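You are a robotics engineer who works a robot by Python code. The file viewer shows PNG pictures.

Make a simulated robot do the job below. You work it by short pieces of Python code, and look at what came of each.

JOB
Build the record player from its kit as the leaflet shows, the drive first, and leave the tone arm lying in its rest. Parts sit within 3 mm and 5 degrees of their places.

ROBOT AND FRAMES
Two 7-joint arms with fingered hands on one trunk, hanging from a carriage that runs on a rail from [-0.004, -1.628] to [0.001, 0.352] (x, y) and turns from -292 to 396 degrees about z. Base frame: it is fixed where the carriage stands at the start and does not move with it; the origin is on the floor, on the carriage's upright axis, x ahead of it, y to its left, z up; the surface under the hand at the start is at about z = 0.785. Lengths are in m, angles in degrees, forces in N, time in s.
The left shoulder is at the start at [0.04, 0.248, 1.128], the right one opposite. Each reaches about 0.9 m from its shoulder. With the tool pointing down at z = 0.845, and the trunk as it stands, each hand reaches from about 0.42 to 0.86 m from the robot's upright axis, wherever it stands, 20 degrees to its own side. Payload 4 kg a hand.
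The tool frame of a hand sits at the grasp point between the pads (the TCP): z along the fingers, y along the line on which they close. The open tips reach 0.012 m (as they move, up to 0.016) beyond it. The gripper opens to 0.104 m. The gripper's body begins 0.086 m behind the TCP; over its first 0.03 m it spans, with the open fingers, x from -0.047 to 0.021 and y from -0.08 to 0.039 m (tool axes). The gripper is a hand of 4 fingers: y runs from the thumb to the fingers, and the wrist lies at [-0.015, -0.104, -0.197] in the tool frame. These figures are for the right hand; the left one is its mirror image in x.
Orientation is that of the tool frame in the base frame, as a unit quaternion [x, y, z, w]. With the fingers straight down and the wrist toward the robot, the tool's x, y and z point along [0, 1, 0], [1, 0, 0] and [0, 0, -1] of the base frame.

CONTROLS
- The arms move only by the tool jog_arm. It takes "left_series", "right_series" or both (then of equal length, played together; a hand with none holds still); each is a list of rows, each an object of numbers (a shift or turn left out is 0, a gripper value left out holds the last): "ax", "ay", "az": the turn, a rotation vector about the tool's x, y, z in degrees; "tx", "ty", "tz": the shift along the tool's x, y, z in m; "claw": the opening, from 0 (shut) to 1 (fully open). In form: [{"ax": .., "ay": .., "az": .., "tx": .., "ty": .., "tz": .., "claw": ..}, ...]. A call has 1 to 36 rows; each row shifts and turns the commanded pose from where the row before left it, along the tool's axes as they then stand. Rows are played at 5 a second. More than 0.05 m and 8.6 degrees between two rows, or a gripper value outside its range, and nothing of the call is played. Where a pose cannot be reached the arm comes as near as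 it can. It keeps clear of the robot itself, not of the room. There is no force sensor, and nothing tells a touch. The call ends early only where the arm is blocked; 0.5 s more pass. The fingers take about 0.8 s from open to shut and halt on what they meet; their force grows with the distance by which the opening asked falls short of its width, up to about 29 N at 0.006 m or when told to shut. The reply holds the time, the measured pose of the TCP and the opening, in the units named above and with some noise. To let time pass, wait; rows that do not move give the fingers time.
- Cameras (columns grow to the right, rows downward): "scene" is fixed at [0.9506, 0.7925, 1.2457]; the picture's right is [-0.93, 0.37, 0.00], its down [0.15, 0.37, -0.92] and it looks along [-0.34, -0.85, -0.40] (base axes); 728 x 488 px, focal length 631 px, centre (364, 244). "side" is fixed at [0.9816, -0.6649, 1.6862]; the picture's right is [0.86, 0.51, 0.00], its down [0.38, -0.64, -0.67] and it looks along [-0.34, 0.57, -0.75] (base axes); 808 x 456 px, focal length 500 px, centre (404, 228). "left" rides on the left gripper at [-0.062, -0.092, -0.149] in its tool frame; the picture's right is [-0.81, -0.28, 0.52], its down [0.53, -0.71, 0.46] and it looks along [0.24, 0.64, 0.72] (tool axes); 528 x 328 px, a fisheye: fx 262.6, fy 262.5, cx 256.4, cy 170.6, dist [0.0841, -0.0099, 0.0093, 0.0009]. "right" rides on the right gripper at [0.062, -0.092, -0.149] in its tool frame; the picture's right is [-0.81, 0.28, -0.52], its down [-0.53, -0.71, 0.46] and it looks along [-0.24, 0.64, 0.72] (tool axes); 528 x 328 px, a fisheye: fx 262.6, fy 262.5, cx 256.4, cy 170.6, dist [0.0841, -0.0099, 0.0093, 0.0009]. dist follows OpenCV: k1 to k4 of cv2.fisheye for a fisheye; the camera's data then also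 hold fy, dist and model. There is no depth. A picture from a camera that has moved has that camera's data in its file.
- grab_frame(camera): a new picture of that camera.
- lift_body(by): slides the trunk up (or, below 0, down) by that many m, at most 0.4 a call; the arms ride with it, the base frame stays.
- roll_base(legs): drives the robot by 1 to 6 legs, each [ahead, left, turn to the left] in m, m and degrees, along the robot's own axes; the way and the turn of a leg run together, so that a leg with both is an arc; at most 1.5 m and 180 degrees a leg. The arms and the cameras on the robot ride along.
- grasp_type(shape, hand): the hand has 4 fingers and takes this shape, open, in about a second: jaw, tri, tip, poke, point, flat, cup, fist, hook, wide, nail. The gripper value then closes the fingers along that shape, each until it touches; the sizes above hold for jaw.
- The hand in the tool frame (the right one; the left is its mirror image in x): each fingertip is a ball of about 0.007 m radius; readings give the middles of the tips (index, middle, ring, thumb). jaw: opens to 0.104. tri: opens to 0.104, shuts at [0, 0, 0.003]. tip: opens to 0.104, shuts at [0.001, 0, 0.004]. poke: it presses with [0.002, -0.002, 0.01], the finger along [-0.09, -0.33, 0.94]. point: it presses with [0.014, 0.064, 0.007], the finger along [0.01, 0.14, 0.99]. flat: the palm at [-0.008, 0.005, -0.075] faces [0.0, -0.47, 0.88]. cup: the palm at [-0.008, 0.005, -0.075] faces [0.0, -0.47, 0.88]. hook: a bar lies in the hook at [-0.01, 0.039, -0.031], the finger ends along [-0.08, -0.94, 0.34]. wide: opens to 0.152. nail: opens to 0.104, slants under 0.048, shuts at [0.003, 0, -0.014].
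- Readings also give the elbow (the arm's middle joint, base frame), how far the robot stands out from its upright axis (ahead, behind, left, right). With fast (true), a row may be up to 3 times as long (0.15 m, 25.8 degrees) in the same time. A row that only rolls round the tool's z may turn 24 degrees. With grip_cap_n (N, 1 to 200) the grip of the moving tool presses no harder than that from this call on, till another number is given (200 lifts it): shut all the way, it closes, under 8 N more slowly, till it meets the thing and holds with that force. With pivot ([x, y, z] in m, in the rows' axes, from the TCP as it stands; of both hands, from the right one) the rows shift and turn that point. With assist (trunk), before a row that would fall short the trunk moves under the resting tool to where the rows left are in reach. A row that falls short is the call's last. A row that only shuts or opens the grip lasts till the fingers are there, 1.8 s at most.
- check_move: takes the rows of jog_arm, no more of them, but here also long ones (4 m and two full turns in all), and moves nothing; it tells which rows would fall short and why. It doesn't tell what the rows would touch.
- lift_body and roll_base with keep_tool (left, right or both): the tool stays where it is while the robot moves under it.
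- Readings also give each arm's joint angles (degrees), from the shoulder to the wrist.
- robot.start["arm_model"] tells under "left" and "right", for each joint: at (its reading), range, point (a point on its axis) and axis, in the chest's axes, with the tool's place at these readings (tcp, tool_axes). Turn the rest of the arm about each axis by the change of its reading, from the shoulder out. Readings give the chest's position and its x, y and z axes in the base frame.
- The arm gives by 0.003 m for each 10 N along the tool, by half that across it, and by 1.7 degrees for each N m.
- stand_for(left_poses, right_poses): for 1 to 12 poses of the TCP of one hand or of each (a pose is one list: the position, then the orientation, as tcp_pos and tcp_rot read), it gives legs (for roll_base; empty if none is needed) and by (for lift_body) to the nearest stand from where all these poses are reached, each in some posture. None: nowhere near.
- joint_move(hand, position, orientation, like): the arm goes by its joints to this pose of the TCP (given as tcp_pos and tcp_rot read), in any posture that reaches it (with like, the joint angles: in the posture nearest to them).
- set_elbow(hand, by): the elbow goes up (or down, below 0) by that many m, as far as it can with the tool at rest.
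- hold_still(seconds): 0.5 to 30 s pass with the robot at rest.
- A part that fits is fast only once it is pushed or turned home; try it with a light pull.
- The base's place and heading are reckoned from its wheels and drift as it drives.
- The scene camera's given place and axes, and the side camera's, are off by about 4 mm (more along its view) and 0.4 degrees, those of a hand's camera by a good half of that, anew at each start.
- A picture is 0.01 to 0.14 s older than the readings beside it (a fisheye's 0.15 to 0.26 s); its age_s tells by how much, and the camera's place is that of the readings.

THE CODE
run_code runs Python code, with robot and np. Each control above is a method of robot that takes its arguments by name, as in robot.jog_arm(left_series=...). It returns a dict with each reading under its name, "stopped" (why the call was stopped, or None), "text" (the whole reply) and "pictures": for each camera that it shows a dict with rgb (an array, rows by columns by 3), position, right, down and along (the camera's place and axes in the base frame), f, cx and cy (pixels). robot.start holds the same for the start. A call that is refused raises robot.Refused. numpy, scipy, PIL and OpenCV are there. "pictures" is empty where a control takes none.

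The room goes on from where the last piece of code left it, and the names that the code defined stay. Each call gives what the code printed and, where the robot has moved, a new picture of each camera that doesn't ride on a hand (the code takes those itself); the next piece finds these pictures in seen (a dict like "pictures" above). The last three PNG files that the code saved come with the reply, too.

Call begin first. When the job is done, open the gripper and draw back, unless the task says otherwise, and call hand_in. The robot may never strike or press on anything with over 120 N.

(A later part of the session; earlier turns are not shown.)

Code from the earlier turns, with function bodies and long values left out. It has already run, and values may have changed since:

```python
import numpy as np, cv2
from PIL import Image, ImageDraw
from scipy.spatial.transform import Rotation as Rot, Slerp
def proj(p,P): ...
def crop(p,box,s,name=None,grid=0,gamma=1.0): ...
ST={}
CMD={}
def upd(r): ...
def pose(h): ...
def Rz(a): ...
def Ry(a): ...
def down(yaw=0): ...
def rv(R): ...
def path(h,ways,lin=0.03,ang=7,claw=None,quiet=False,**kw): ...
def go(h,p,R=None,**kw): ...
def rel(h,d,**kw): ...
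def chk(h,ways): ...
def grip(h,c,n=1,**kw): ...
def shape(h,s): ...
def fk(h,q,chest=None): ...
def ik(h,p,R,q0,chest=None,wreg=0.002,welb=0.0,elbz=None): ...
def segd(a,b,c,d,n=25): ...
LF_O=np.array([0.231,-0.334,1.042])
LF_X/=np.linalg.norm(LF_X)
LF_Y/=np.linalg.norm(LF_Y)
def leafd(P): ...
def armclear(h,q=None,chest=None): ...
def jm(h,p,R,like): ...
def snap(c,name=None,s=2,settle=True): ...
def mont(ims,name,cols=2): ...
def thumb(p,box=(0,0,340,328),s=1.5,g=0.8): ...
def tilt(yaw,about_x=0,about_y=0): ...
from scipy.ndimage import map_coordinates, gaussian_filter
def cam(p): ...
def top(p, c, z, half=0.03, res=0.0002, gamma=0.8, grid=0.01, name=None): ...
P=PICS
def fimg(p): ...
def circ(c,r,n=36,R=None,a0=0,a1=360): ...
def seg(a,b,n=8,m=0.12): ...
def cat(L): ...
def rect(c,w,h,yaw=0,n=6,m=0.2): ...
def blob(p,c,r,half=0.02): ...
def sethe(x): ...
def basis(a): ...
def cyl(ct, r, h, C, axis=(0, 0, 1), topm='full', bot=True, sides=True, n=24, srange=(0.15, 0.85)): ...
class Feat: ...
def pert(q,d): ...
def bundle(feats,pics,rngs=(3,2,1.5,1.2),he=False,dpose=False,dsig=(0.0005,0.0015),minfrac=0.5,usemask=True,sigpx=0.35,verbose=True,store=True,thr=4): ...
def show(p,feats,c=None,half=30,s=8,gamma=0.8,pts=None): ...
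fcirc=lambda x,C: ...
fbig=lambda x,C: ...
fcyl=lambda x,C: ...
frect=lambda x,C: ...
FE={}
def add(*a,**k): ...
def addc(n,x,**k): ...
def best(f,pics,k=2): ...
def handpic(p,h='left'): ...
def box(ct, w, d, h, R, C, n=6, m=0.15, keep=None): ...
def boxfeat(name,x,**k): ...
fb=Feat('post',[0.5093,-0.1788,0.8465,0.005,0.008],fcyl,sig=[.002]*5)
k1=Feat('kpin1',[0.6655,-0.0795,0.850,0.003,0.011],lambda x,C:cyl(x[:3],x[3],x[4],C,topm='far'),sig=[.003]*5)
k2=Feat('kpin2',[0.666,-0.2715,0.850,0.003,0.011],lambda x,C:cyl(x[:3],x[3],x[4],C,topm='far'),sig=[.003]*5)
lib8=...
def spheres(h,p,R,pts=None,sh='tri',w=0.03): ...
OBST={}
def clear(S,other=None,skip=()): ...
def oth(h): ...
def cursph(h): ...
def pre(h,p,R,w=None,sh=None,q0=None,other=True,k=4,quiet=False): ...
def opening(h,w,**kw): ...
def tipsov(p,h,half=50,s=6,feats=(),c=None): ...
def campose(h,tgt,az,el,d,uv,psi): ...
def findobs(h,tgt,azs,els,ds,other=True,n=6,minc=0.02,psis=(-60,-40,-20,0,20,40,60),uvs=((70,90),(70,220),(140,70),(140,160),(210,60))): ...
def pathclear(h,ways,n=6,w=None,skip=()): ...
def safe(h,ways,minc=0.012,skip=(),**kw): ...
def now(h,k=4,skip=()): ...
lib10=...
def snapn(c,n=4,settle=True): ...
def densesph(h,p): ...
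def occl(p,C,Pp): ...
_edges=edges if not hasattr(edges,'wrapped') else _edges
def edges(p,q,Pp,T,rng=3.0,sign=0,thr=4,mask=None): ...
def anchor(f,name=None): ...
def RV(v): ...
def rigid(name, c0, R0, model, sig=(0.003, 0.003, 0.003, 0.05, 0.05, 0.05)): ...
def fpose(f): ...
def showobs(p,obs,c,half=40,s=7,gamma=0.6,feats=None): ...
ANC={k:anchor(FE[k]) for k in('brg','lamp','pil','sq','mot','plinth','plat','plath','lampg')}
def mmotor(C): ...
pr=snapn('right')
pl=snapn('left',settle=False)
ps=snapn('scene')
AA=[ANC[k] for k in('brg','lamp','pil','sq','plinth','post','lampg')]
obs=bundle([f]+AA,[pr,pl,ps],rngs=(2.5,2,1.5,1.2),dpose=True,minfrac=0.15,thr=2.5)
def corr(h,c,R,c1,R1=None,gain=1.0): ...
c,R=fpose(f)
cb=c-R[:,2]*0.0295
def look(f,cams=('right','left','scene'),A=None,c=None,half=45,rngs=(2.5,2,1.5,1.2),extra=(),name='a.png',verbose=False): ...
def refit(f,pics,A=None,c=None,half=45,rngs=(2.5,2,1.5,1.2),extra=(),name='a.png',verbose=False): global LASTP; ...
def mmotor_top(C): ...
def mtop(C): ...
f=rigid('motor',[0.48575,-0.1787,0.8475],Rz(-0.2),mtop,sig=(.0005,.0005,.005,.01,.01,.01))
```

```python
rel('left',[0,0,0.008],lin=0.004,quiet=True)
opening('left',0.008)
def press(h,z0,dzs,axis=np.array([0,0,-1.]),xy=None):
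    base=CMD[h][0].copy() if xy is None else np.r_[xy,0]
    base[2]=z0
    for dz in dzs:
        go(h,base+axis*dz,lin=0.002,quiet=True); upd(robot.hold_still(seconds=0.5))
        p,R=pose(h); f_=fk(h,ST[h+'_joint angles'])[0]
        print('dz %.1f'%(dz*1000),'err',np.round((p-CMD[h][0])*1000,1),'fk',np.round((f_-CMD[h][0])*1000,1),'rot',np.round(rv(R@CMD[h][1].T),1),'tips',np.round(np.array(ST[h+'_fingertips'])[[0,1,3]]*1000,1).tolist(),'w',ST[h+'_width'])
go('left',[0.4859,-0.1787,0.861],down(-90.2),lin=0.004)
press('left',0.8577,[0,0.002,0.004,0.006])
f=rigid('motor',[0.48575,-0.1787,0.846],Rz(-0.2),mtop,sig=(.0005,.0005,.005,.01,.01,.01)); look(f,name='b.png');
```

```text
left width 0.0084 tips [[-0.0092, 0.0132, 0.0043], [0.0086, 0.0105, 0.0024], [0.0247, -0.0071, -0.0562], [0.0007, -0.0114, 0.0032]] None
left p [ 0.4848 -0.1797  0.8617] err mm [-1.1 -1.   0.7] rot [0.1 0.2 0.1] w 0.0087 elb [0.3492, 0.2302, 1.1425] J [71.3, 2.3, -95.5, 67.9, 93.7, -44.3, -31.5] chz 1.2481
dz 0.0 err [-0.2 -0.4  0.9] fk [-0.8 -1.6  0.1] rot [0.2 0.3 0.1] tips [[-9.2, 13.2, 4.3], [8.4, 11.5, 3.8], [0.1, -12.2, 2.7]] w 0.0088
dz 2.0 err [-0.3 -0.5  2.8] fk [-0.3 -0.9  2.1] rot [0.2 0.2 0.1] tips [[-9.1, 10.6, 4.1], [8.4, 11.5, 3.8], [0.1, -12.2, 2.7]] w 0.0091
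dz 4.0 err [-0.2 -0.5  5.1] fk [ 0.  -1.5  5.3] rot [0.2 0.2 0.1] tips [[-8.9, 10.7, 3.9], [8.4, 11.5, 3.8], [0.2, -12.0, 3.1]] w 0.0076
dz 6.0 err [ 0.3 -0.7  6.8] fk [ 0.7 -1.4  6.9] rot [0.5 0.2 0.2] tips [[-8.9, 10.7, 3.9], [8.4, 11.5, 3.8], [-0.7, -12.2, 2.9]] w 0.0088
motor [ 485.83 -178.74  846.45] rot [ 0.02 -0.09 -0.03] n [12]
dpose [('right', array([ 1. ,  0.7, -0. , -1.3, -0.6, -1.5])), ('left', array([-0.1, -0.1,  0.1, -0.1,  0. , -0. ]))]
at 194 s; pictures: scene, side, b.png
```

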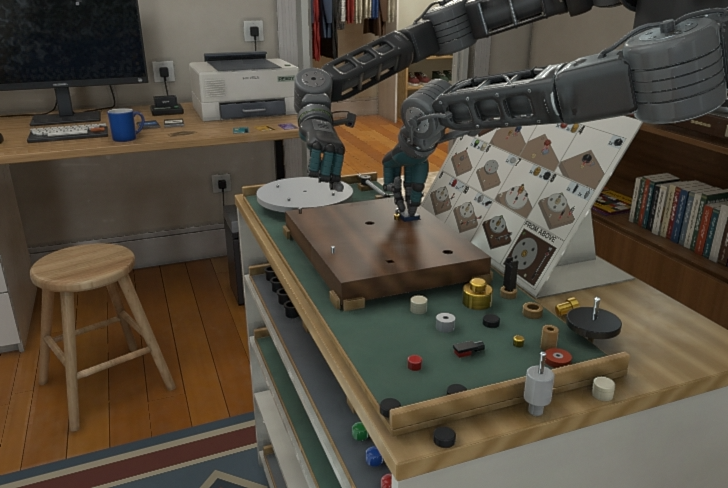

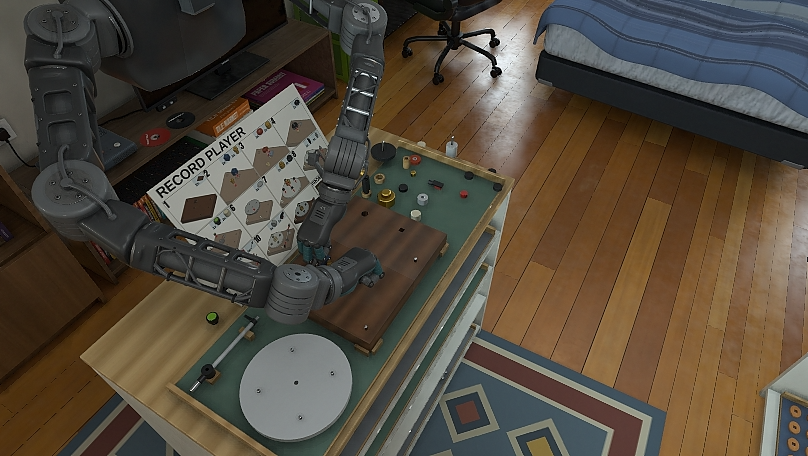

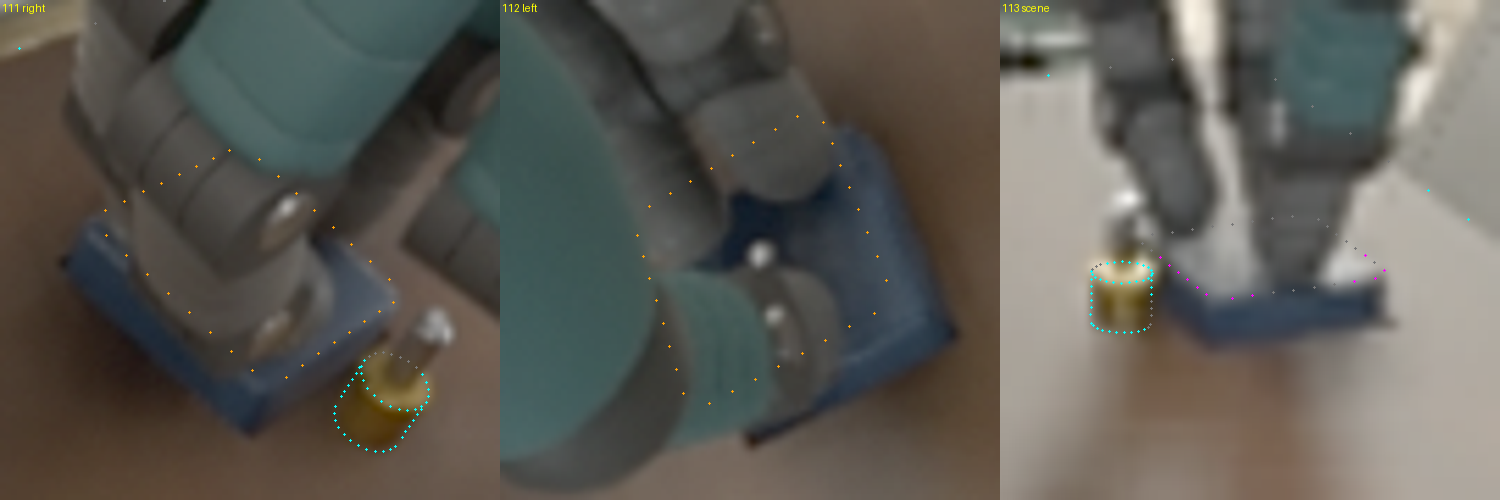

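```python
go('left',[0.4859,-0.1787,0.868],lin=0.004)
opening('left',0.042)
go('left',[0.4859,-0.1787,0.8508],lin=0.003)
grip('left',0,n=3,grip_cap_n=4)
pa=snapn('right')
press('left',0.8508,[-0.002,-0.004])
pb=snapn('right'); pc=snapn('left')
mont([show(p,[],c=[0.4857,-0.1787,0.846],half=45,s=5.5,gamma=0.6) for p in(pa,pb,pc)],'a.png',3)
```

```text
left p [ 0.4853 -0.1796  0.8695] err mm [-0.6 -0.9  1.5] rot [ 0.1  0.3 -0. ] w 0.0078 elb [0.3522, 0.2347, 1.1516] J [72.9, 2.6, -96.2, 69.0, 94.8, -44.2, -30.7] chz 1.2481
left width 0.0408 tips [[-0.0084, 0.0293, 0.0043], [0.0079, 0.0275, 0.0042], [0.0249, -0.007, -0.0551], [0.0005, -0.0295, 0.0031]] None
left p [ 0.4844 -0.18    0.8508] err mm [-1.5 -1.3  0. ] rot [ 0.1  0.2 -0. ] w 0.0408 elb [0.3451, 0.2285, 1.1387] J [71.0, 1.8, -96.4, 67.0, 94.3, -43.4, -32.3] chz 1.2481
left width 0.0292 tips [[-0.0082, 0.0211, 0.0043], [0.0085, 0.0206, 0.0042], [0.0255, -0.0066, -0.0576], [0.0, -0.0221, 0.0025]] None
dz -2.0 err [-0.2 -1.4 -0.9] fk [-0.7 -0.8  0.2] rot [ 0.2  0.5 -0. ] tips [[-8.2, 21.1, 4.3], [8.5, 20.6, 4.2], [0.0, -22.1, 2.5]] w 0.0267
dz -4.0 err [-0.1 -1.   2. ] fk [-1.2 -2.3  1.9] rot [-0.1  0.1 -0. ] tips [[-9.4, 17.5, 3.0], [8.4, 17.7, 2.7], [-1.1, -15.7, 2.6]] w 0.0233
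at 204 s; pictures: scene, side, a.png
```

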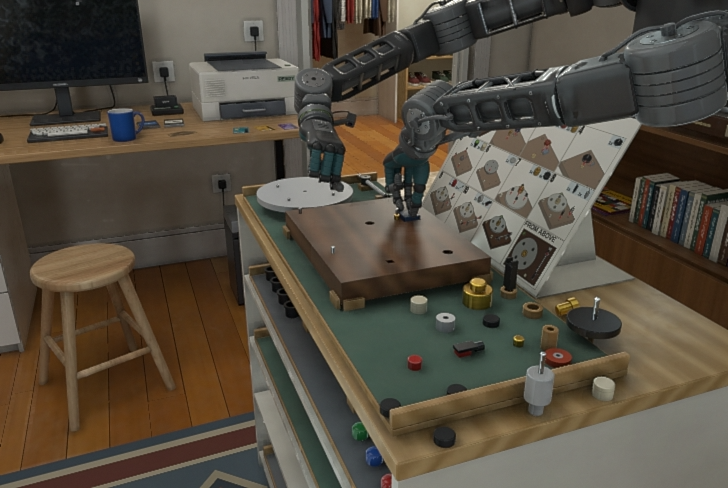

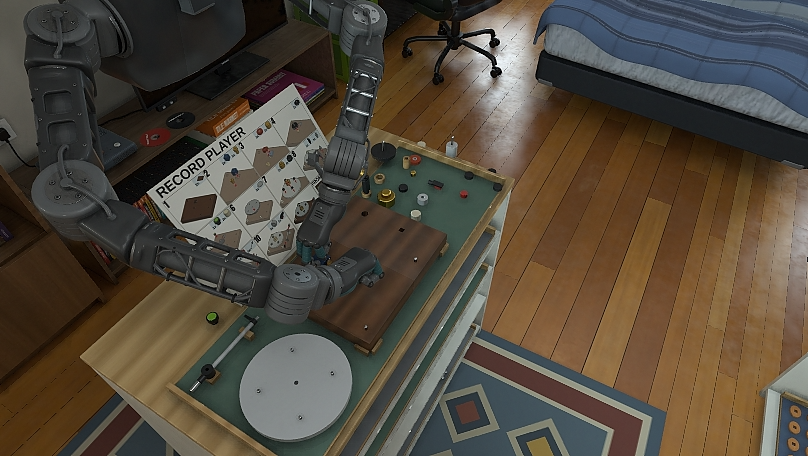

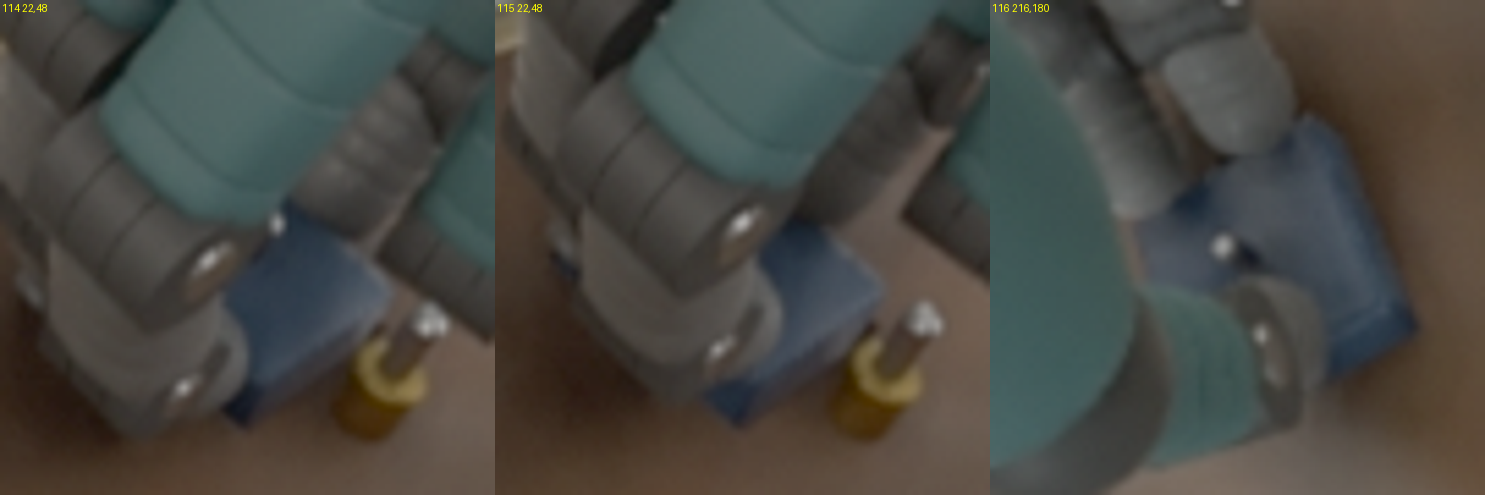

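```python
opening('left',0.042)
rel('left',[0,0,0.06],lin=0.01)
OBST['motor']=(0.4858,-0.1787,0.022,0.83,0.854)
safe('right',[(CMD['right'][0]+[0.0,-0.10,0.07],None),([0.55,-0.38,1.0],down(50))],minc=0.03)
shape('left','tip'); opening('left',0.036)
safe('left',[([0.50,0.0,0.95],down(-80)),([0.45,0.17,0.93],down(-80)),([0.43,0.17,0.895],down(-80))],minc=0.02)
b1=snapn('left')
safe('left',[([0.44,0.11,0.90],down(-60))],minc=0.02)
b2_=snapn('left')
safe('left',[([0.41,0.20,0.895],down(-105))],minc=0.02)
b3=snapn('left')
ps=snapn('scene'); pd=snapn('side')
mont([show(p,[],c=[0.38,0.146,0.797],half=40 if p['cam']=='left' else 20,s=6 if p['cam']=='left' else 12,gamma=0.8) for p in(b1,b2_,b3,ps,pd)],'a.png',3)
```

```text
left width 0.0415 tips [[-0.0094, 0.0279, 0.0039], [0.0091, 0.0287, 0.0038], [0.0244, -0.0067, -0.0551], [0.0002, -0.0304, 0.0038]] None
left p [ 0.4838 -0.1797  0.9157] err mm [-2.1 -1.   0.9] rot [ 0.   0.2 -0. ] w 0.0415 elb [0.3579, 0.2417, 1.1751] J [76.9, 4.1, -94.5, 73.3, 95.1, -47.1, -26.9] chz 1.2488
path right ikerr 0.0000 [ 84.  75. -90.  94. 111. -53. -40.] other 60, plinth 69, kpin2 72, leaf 84
right p [ 0.5505 -0.3782  0.9999] err mm [ 0.5  1.8 -0.1] rot [-0.1 -0.1  0.3] w 0.0959 elb [0.1523, -0.5503, 1.2379] J [82.4, 74.7, -88.6, 93.5, 110.3, -53.7, -40.0] chz 1.2491
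left tip 0.0985 [[-0.0006, 0.058, 0.0027], [0.0092, -0.0039, -0.0436], [0.0244, -0.0067, -0.0551], [0.0004, -0.059, 0.0023]] None
left width 0.0334 tips [[-0.0002, 0.0241, 0.0058], [0.0092, -0.0048, -0.0473], [0.0244, -0.0067, -0.0551], [-0.0002, -0.0264, 0.0032]] None
path left ikerr 0.0000 [ 74.  64. -97. 115.  98. -42. -40.] flypin 44, post 53, motor 55, rest 56
left p [0.4304 0.1701 0.8963] err mm [0.4 0.1 1.3] rot [-0.1  0.2  0.1] w 0.034 elb [0.202, 0.5268, 1.2043] J [75.2, 63.9, -98.2, 114.5, 98.6, -42.0, -40.0] chz 1.2493
path left ikerr 0.0000 [ 74.  57. -98. 120.  67. -39.   8.] rest 32, flypin 50, clamp 61, fly 63
left p [0.4388 0.1083 0.8988] err mm [-1.2 -1.7 -1.2] rot [-0.   0.1 -0.1] w 0.034 elb [0.2336, 0.503, 1.193] J [75.1, 56.9, -98.9, 119.7, 66.4, -39.1, 8.8] chz 1.2487
path left ikerr 0.0000 [ 72.  64. -93. 109. 112. -58. -73.] rest 33, flypin 34, fly 62, clamp 65
left p [0.4092 0.1974 0.8952] err mm [-0.8 -2.6  0.2] rot [-0.2 -0.1 -0.2] w 0.034 elb [0.2042, 0.5248, 1.1973] J [72.5, 63.6, -94.1, 109.1, 112.7, -57.7, -73.3] chz 1.2487
at 221 s; pictures: scene, side, a.png
```

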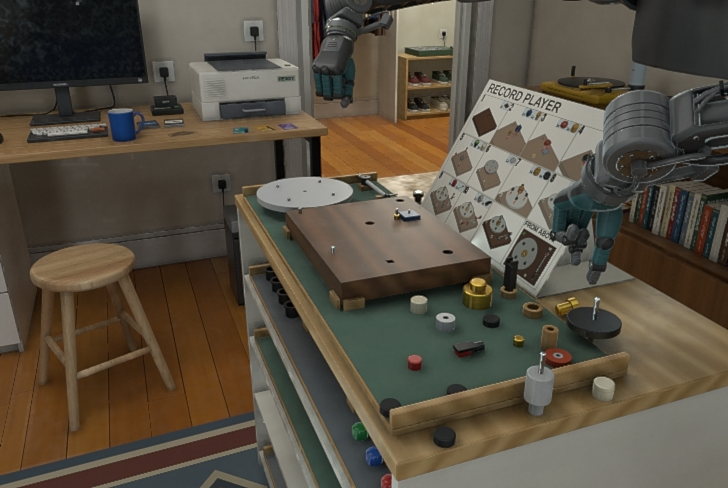

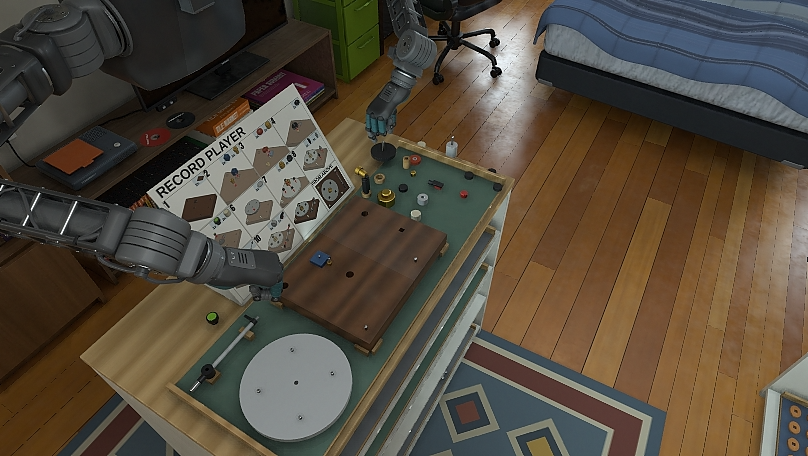

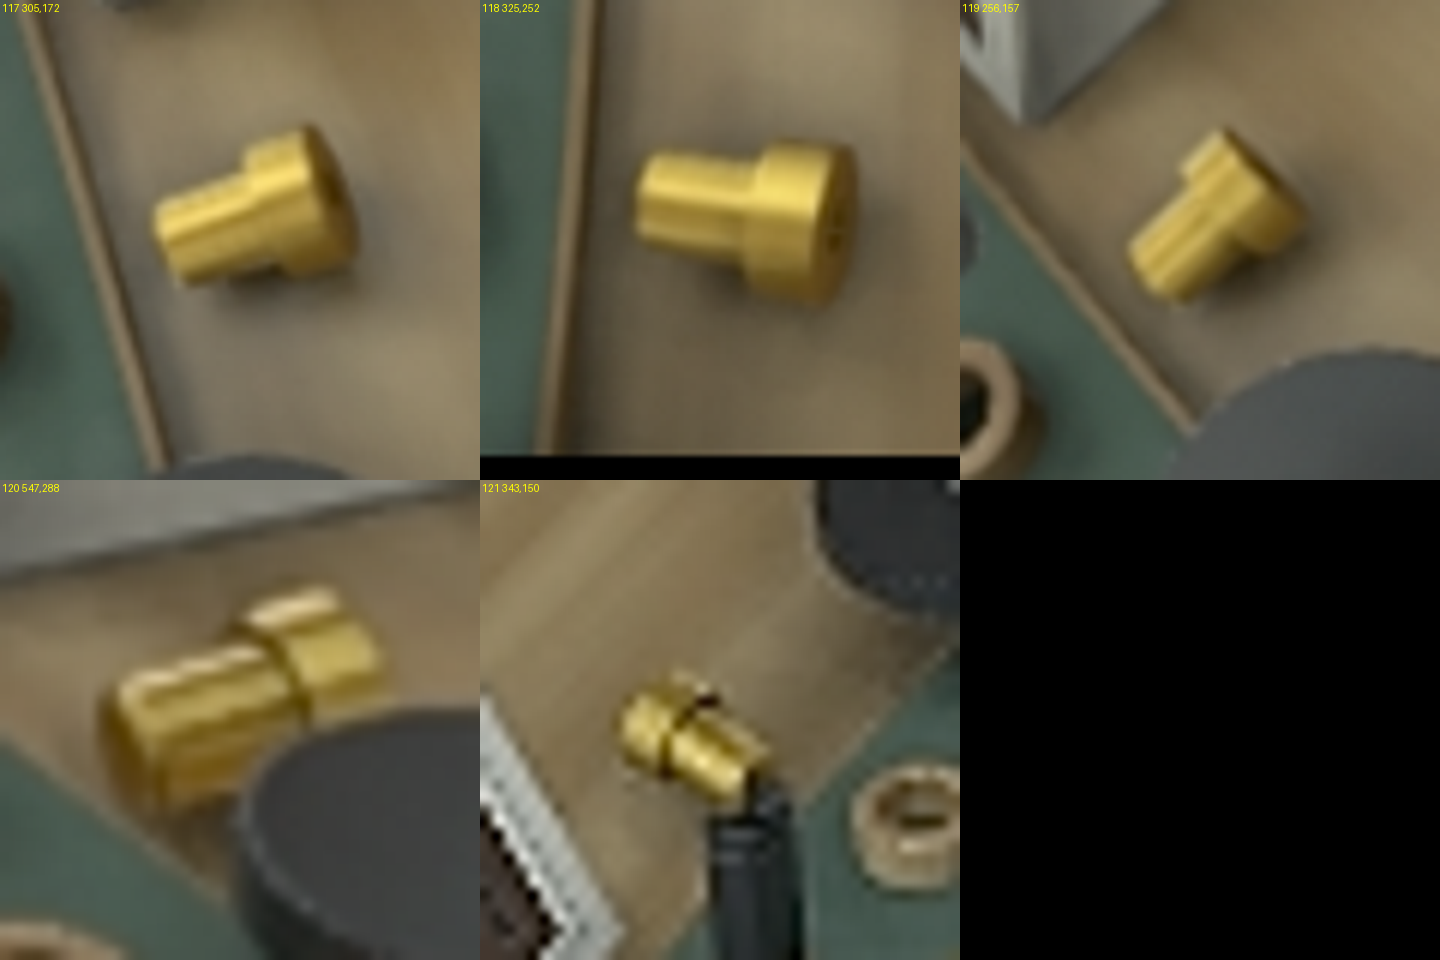

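```python
lib11=r'''
def lathe(cyls,C,n=28,ns=5,skip=(),extra=(),floor=None):
    # cyls: (r,z0,z1) along local z; hidden points get a zero tangent
    L=[]; a=np.degrees(np.arctan2(C[1],C[0])); D=np.hypot(C[0],C[1])
    for i,(r,z0,z1) in enumerate(cyls):
        nn=n if r>0.0045 else 10
        if r>0.03: nn=60
        for j,z in enumerate((z0,z1)):
            if (i,j) not in skip: L.append(circ([0,0,z],r,nn,None,a,a+360))
        s=np.arccos(min(1,r/max(D,r*1.001)))
        if (i,2) not in skip:
          for sg in(1,-1):
            t=np.radians(a)+sg*s; o=np.array([r*np.cos(t),r*np.sin(t),0]); L.append(seg(o+[0,0,z0],o+[0,0,z1],ns,0.15))
    for r,z in extra: L.append(circ([0,0,z],r,n if r>0.0045 else 14))
    Pp,T=cat(L); d=C-Pp; d/=np.linalg.norm(d,axis=1,keepdims=True)
    ts=np.r_[np.arange(0.0006,0.006,0.0006),np.arange(0.006,0.07,0.0015)]; X=Pp[:,None]+ts[None,:,None]*d[:,None]; rr=np.hypot(X[...,0],X[...,1]); hid=np.zeros(len(Pp),bool)
    for r,z0,z1 in cyls: hid|=((rr<r-0.00015)&(X[...,2]>z0+0.0001)&(X[...,2]<z1-0.0001)).any(1)
    if floor is not None: hid|=Pp[:,2]<floor
    T=T.copy(); T[hid]=0
    return Pp,T
def lfeat(name,c0,axis,cylfn,dims=(),dsig=None,sig=(0.003,0.003,0.003,0.05,0.05),**k):
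    B=basis(axis)
    def fn(x,C):
        R=B@RV([x[3],x[4],0]); Pl,Tl=lathe(cylfn(x[5:]) if callable(cylfn) else cylfn,R.T@(C-x[:3]),**k)
        return x[:3]+Pl@R.T,Tl@R.T
    f=Feat(name,np.r_[c0,0,0,dims],fn,sig=np.r_[sig,dsig if dsig is not None else [0.002]*len(dims)]); f.B=B; return f
def laxis(f): return (f.B@RV([f.x[3],f.x[4],0]))[:,2]
def showobs(p,obs,c,half=40,s=7,gamma=0.6,feats=None):
    q=cam(p); cc=proj(q,c); x0,y0=int(cc[0]-half),int(cc[1]-half)
    im=crop(p,(x0,y0,x0+2*half,y0+2*half),s,gamma=gamma); d=ImageDraw.Draw(im)
    L=[(f,ok) for pp,f,tg,nn,ok,w0 in obs if pp is p]; names=[f.name for f,_ in L]
    L+=[(f,None) for f in feats or [] if f.name not in names]
    for f,ok in L:
        Pp,T=f.fn(f.x,q['position']); uv=proj(q,Pp)
        for i,(u,v) in enumerate(uv):
            if not T[i].any(): continue
            X,Y=(u-x0+.5)*s,(v-y0+.5)*s
            col=(255,160,0) if ok is None else (((0,255,255) if f.name[0]=='A' else (255,0,255)) if ok[i] else (150,150,150))
            d.ellipse([X-1,Y-1,X+1,Y+1],fill=col)
    d.text((2,2),'%s %s'%(p.get('id'),p['cam']),fill=(255,255,0)); return im
def refit(f,pics,A=None,c=None,half=45,rngs=(2.5,2,1.5,1.2),extra=(),name='a.png',verbose=False,gamma=0.6,minfrac=0.08):
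    global LASTP
    LASTP=pics; A=AA if A is None else A; fs=f if isinstance(f,list) else [f]
    if A: bundle(A,pics,rngs=(2.5,1.5),dpose=True,minfrac=0.15,thr=2.5,verbose=False)
    obs=bundle(fs+A,pics,rngs=rngs,dpose=bool(A),minfrac=minfrac,thr=2.5,verbose=verbose)
    for g in fs: print(g.name,np.round(g.x[:3]*1000,2),('axis %s dims %s'%(laxis(g),np.round(g.x[5:]*1000,2))) if hasattr(g,'B') else 'rot %s'%np.round(np.degrees(g.x[3:6]),2),'n',[int(o[4].sum()) for o in obs if o[1] is g])
    print('dpose',[(p['cam'],np.round(p['dpose']*1000,1).tolist()) for p in pics if 'dpose' in p])
    cc=fs[0].x[:3] if c is None else c
    if name: mont([showobs(p,obs,cc,half if p['cam'] in('left','right') else half//2,(500/2/half) if p['cam'] in('left','right') else 500/2/(half//2),gamma=gamma,feats=list(extra)+fs) for p in pics],name,3)
    return obs
'''
open('lib11.py','w').write(lib11); exec(lib11)
for k in('idler','cwtop','cwhole','ring','tube','knob1','pad1'): ANC[k]=anchor(FE[k])
AM_=[ANC[k] for k in('plinth','pil','sq','brg','idler','cwtop','ring','tube','knob1','pad1')]
fbg=lfeat('bearing',[0.365,0.1465,0.800],[-0.98,-0.03,0.2],lambda d:[(d[0],-d[1],0),(d[2],-d[3],-d[1])],dims=[0.012,0.010,0.008,0.030],sig=(.003,.003,.003,.1,.1))
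refit(fbg,[b1,b2_,b3,ps,P[57],P[62]],A=AM_,half=32,c=[0.38,0.146,0.797],rngs=(4,3,2,1.5,1.2),gamma=0.9);
```

```text
bearing [363.4  144.94 795.06] axis [-0.9883  0.0687  0.1361] dims [12.79 10.2   6.98 28.95] n [51, 57, 63, 54, 83, 66]
dpose [('left', [-0.2, -0.1, -0.3, 2.0, 1.9, 0.5]), ('left', [-0.3, 0.1, -0.4, 2.3, 0.5, -0.9]), ('left', [0.7, -0.9, -0.1, 0.2, -0.7, -1.6]), ('left', [0.3, -0.4, -0.5, 0.6, 2.6, 2.3]), ('left', [0.0, -0.2, 0.0, -3.1, -2.5, -0.6])]
at 221 s; pictures: a.png
```

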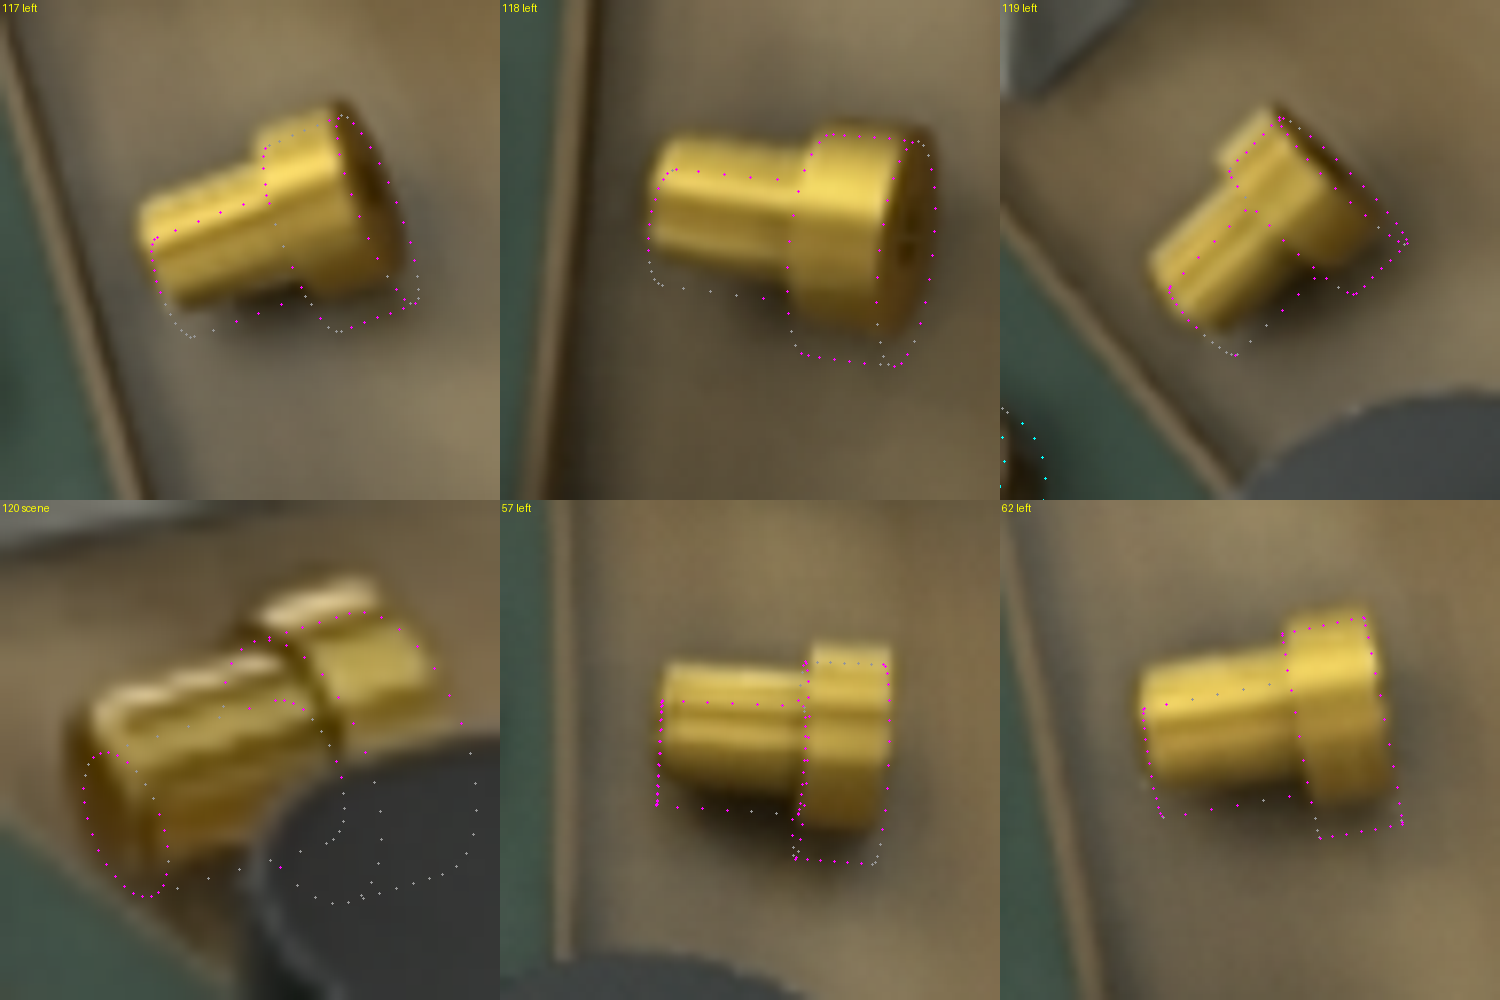

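```python
lib12=r'''
def chanimg(p,ch):
    k='_f'+ch
    if k not in p:
        a=np.stack([gaussian_filter(p['rgb'][...,i].astype(np.float32),0.6) for i in range(3)],0); R,G,B=a; S=R+G+B+25
        c={'brass':np.clip((G-B)/S,0.08,0.27)*600,'red':np.clip((R-G)/S,-0.1,0.35)*400,'blue':np.clip((B-R)/S,-0.2,0.3)*400}[ch]
        p[k]=np.stack([c,c,c],0)
    return p[k]
def edges(p,q,Pp,T,rng=3.0,sign=0,thr=4,mask=None):
    if isinstance(sign,str):
        sv=fimg(p); p['_f']=chanimg(p,sign); tg,n,ok,gm=_edges(p,q,Pp,T,rng,0,max(thr,10),None); p['_f']=sv
    else: tg,n,ok,gm=_edges(p,q,Pp,T,rng,sign,thr,None)
    if 'cmd' in p: ok&=~occl(p,q['position'],Pp)
    return tg,n,ok,gm
edges.wrapped=True
'''
open('lib12.py','w').write(lib12); exec(lib12)
fbg=lfeat('bearing',[0.3645,0.1435,0.7985],[-0.98,0.03,0.2],lambda d:[(d[0],-d[1],0),(d[2],-d[3],-d[1])],dims=[0.012,0.010,0.008,0.030],sig=(.003,.003,.003,.1,.1)); fbg.sign='brass'
refit(fbg,[b1,b2_,b3,P[57],P[62],pd],A=AM_,half=32,c=[0.38,0.146,0.797],rngs=(3,2,1.5,1.2),gamma=0.9);
```

```text
bearing [363.42 142.26 795.12] axis [-0.9876  0.0974  0.1231] dims [11.35 11.1   7.73 30.03] n [58, 67, 56, 68, 51, 68]
dpose [('left', [-0.2, -0.0, -0.1, 2.1, 2.0, 0.4]), ('left', [-0.3, 0.1, -0.5, 2.0, 0.2, -0.9]), ('left', [0.6, -0.8, 0.0, 0.2, -0.3, -1.4]), ('left', [0.4, -0.3, -0.4, 0.7, 3.3, 2.4]), ('left', [0.0, -0.2, -0.1, -3.4, -2.9, -0.7])]
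at 221 s; pictures: a.png
```

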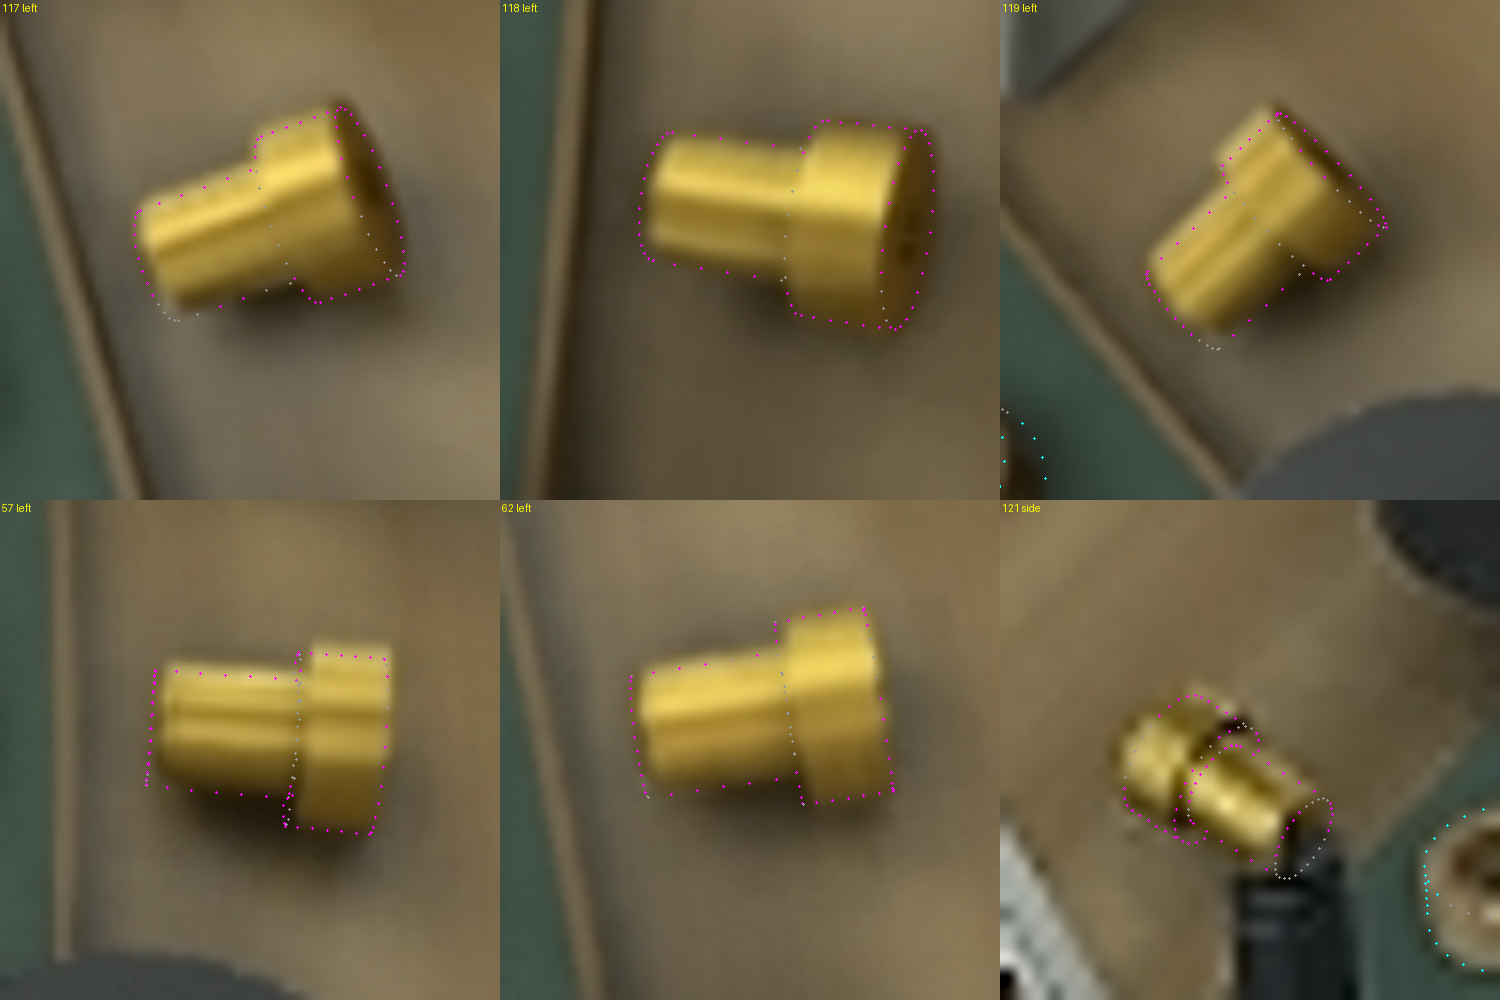

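```python
BRG=[(0.0116,-0.010,0),(0.0077,-0.029,-0.010)]
fbg=lfeat('bearing',[0.3645,0.1442,0.7988],[-0.975,0.095,0.2],BRG,sig=(.003,.003,.0003,.03,.03)); fbg.sign='brass'
refit(fbg,[b1,b2_,b3,P[57],P[62],pd],A=AM_,half=32,c=[0.38,0.146,0.797],rngs=(2,1.5,1.2),gamma=0.9);
ax=laxis(fbg); G0=fbg.x[:3]-ax*0.0045
yb=np.degrees(np.arctan2(-ax[1],-ax[0]))
print(G0,yb)
for al in(25,35,45):
    R=Rz(yb)@Ry(-al)@down(-90); tp=G0-R[:,2]*0.0035
    print(al,R[:,2]); 
    s_,c_=pre('left',tp,R,w=0.034,k=7)
    Rup=Rot.align_vectors([[0,0,1]],[ax])[0].as_matrix()
    for yw in(0,20,40,60):
        R2=Rz(yw)@Rup@R; pre('left',np.array([0.5626,-0.179,0.8385+0.0055+0.004])-R2[:,2]*0.0035,R2,w=0.023,q0=[76,4,-95,72,95,-45,-27])
```

```text
bearing [364.14 142.76 798.26] axis [-0.9727  0.1105  0.204 ] dims [] n [53, 61, 50, 48, 63, 63]
dpose [('left', [-0.3, -0.1, -0.0, 2.4, 2.3, 0.8]), ('left', [-0.2, 0.2, -0.6, 1.8, 0.2, -1.5]), ('left', [0.6, -0.8, 0.2, 0.1, -0.1, -1.1]), ('left', [0.4, -0.3, -0.4, 0.7, 2.9, 2.3]), ('left', [0.0, -0.2, -0.0, -3.3, -2.7, -0.6])]
[0.3685 0.1423 0.7973] -6.480340184043869
25 [ 0.4199 -0.0477 -0.9063]
pre left [ 43.  66. -87. 123.  55. -25. -44.] err 0.0000 0.0 | leaf -3, bearing -3, table 4, fly 8, mat 24, flypin 36, ring 44
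pre left [ 68. -18. -84.  10. 126. -75. -54.] err 0.0587 25.4 | plinth -1, post 40, mat 42, kpin1 45
pre left [ 64. -17. -68.  10. 116. -69. -45.] err 0.0377 16.1 | plinth -1, kpin1 28, post 38, mat 42
pre left [ 62. -15. -70.  10. 125. -62. -38.] err 0.0147 6.1 | plinth -1, kpin1 30, post 32, motor 39
pre left [ 55.   0. -74.  41. 120. -41. -16.] err 0.0000 0.0 | plinth -1, post 26, kpin1 33, motor 33
35 [ 0.5699 -0.0647 -0.8192]
pre left [ 22.  67. -70. 125.  37. -22. -42.] err 0.0000 0.0 | bearing -3, leaf 3, table 4, fly 9, mat 24, flypin 40, ring 49
pre left [ 68. -19. -83.  10. 122. -73. -59.] err 0.0479 20.6 | plinth 1, post 40, mat 44, motor 47
pre left [ 66. -18. -76.  10. 120. -67. -48.] err 0.0282 11.9 | plinth 1, post 38, mat 44, motor 45
pre left [ 64. -17. -73.  11. 120. -60. -39.] err 0.0064 2.6 | plinth 1, post 32, motor 39, mat 44
pre left [ 60.   3. -84.  50. 112. -34.  -4.] err 0.0000 0.0 | plinth 1, post 26, motor 33, mat 44
45 [ 0.7026 -0.0798 -0.7071]
pre left [ -7.  60. -43. 125.  33. -19. -57.] err 0.0000 0.0 | bearing -3, table 4, leaf 6, fly 11, mat 24, flypin 41, ring 49
pre left [ 70. -20. -89.  11. 124. -70. -63.] err 0.0365 15.6 | plinth 1, post 40, mat 44, motor 47
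pre left [ 67. -19. -78.  10. 117. -65. -51.] err 0.0181 7.6 | plinth 1, post 38, mat 44, motor 45
pre left [ 64. -11. -79.  25. 114. -54. -31.] err 0.0000 0.0 | plinth 1, post 32, motor 39, mat 44
pre left [ 67.   4. -94.  56. 100. -29.  12.] err 0.0000 0.0 | plinth 1, post 26, motor 33, mat 44
at 221 s; pictures: a.png
```

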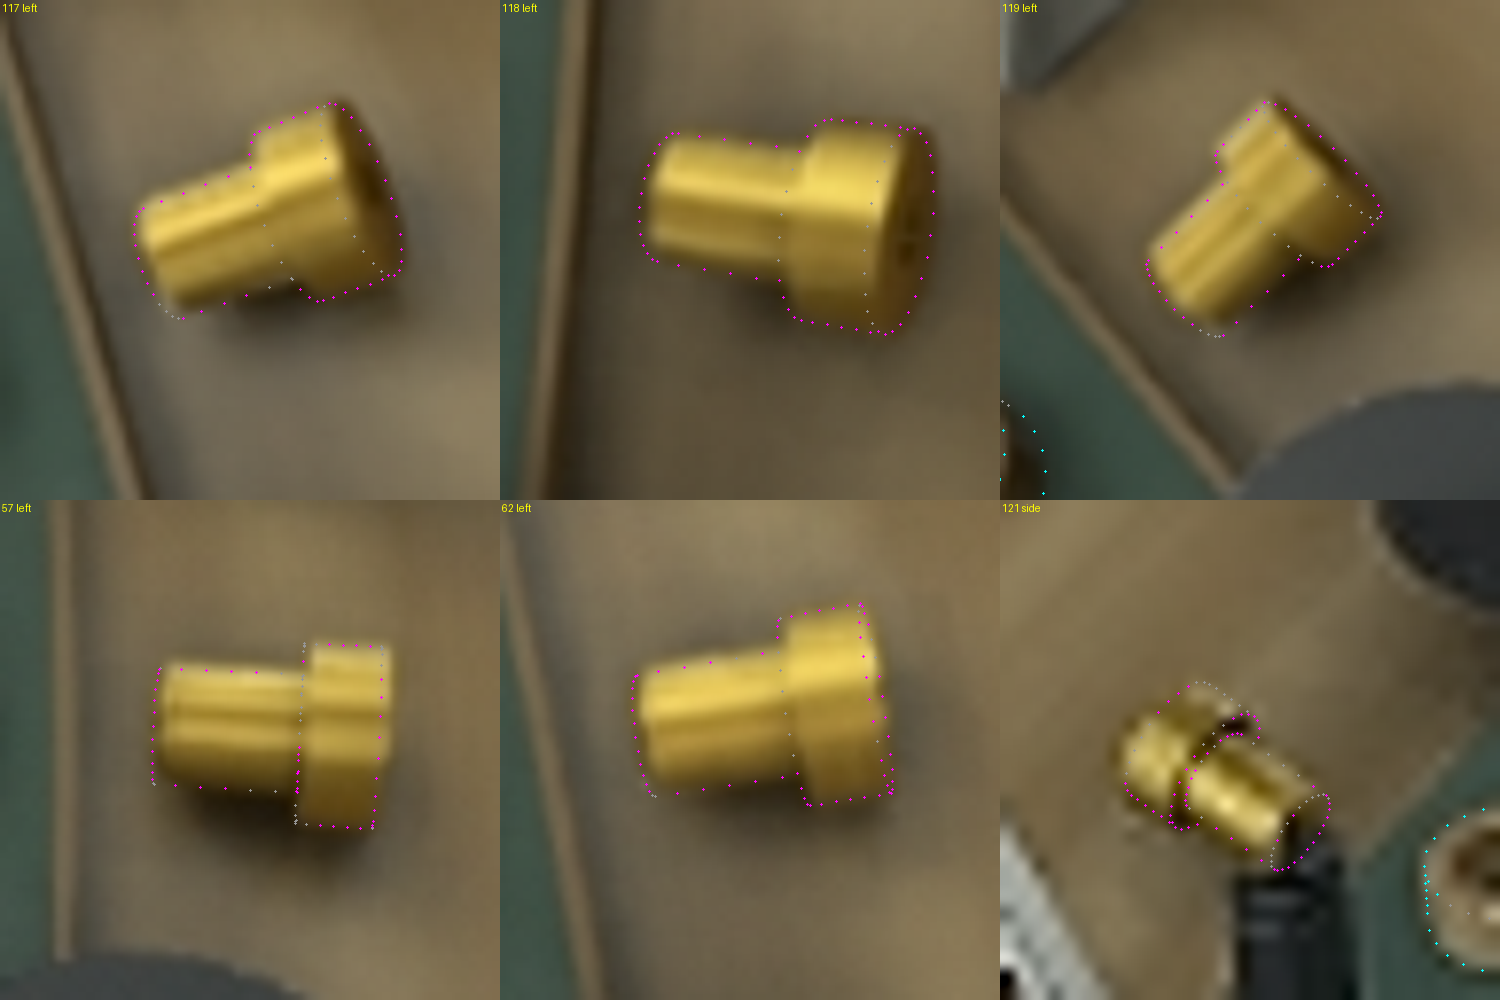

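```python
def ov(p,c,pts,half,s): return show(p,[],c=c,half=half,s=s,pts=pts)
E=np.array([LF_O+LF_X*0.4225+LF_Y*t for t in np.linspace(0,0.3,31)])
Bs=np.array([[x,0.088,0.7865] for x in np.arange(0.20,0.39,0.01)])
mont([ov(P[58],[0.33,0.088,0.85],np.r_[E,Bs],110,3),ov(b3,[0.33,0.088,0.85],np.r_[E,Bs],110,3),ov(ps,[0.30,0.088,0.88],np.r_[E,Bs],110,3),ov(P[62],[0.33,0.088,0.85],np.r_[E,Bs],110,3)],'a.png',2)
```

```text
at 221 s; pictures: a.png
```

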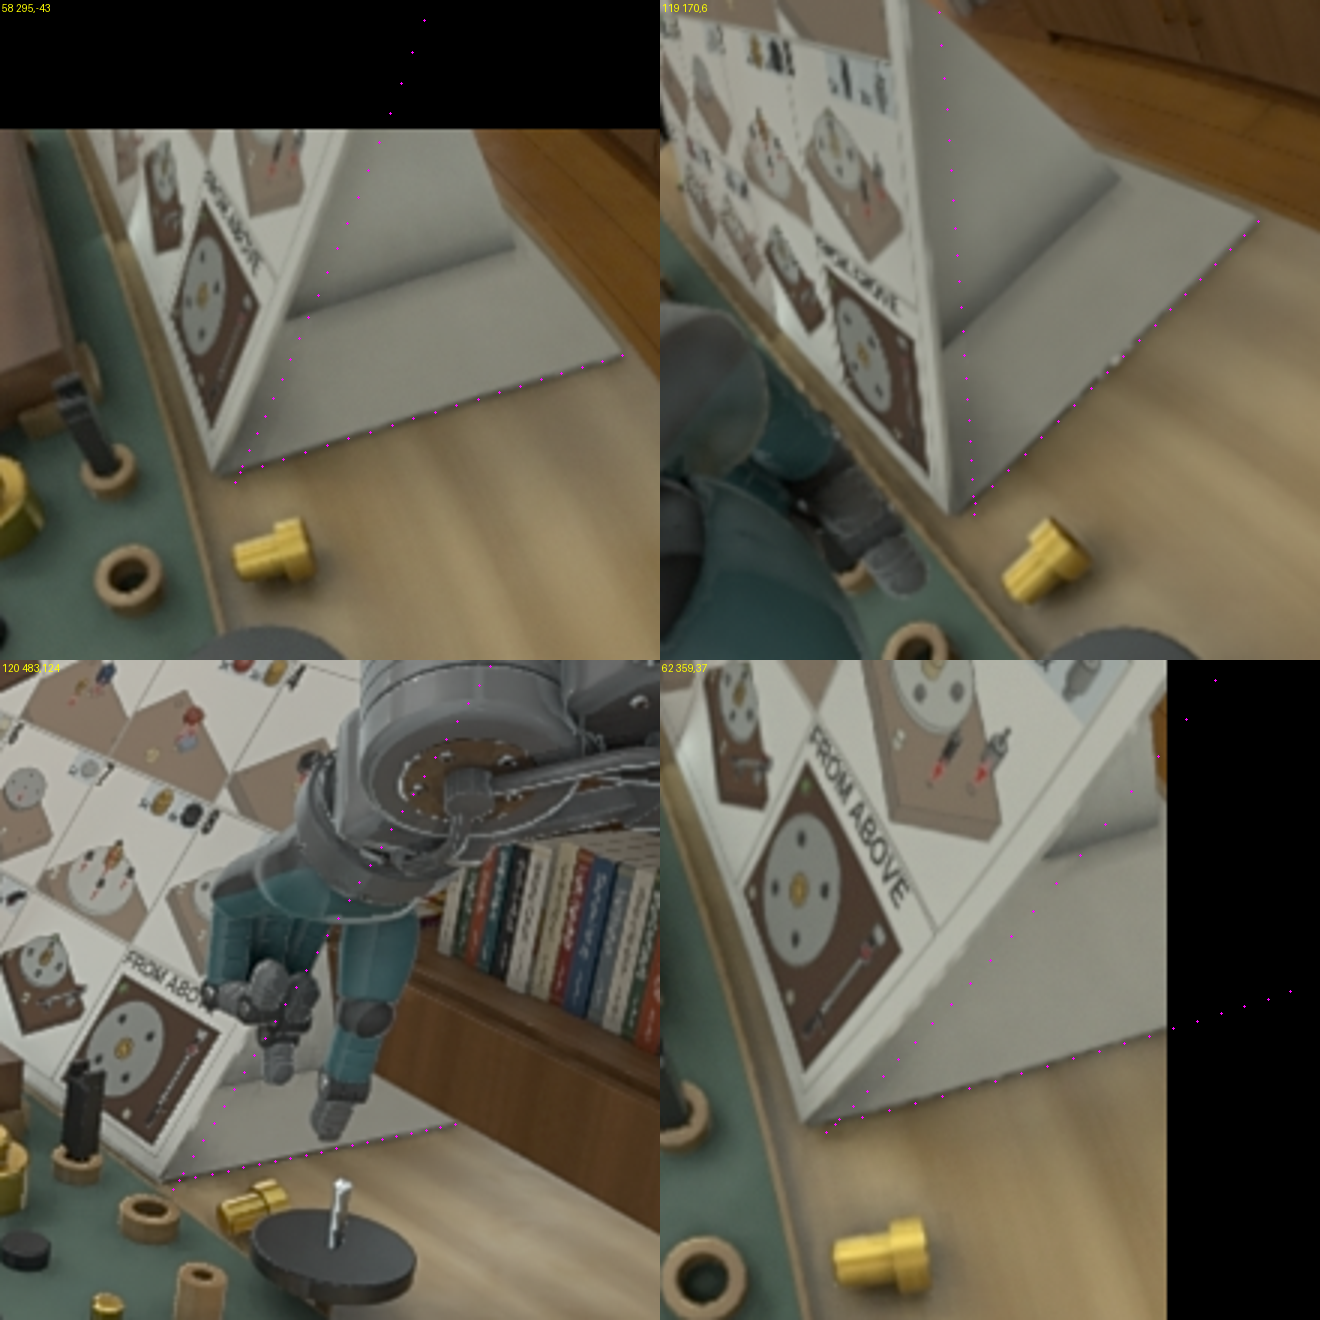

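```python
LF_O=np.array([0.239,-0.334,1.046]); LF_X=np.array([0.004,1,0]); LF_X/=np.linalg.norm(LF_X)
exec(lib8.replace('0.432','0.423').replace("OBST={}",""))
exec(open('lib9.py').read())
al=40; Rg=Rz(-6)@Ry(-al)@down(-90); G0=np.array([0.3688,0.1426,0.7975]); tp=G0-Rg[:,2]*0.0035
W=[([0.39,0.17,0.93],down(-95)),([0.345,0.155,0.91],Rg),(tp-Rg[:,2]*0.04+[0,0.003,0.01],Rg),(tp,Rg)]
for i in range(1,5): pathclear('left',W[:i],skip=('bearing',))
chk('left',W)
```

```text
path left ikerr 0.0000 [ 76.  67. -94. 120. 106. -52. -54.] flypin 38, fly 67, leaf 77, tube 79
path left ikerr 0.0085 [ 52.  82. -93. 141.  34. -18. -30.] leaf 16, flypin 38, fly 67, tube 79
path left ikerr 0.0085 [ 35.  75. -87. 135.   7. -19. -12.] leaf 11, fly 31, flypin 38, table 45
path left ikerr 0.0085 [ 35.  68. -87. 126.   7. -17. -12.] table 4, fly 10, leaf 11, mat 24
every row is in reach
left fingertips at the last pose, as now bent (base frame): [[0.366, 0.115, 0.796], [0.343, 0.148, 0.843], [0.351, 0.15, 0.858], [0.371, 0.167, 0.798]]
at 221 s; pictures: scene, side
```

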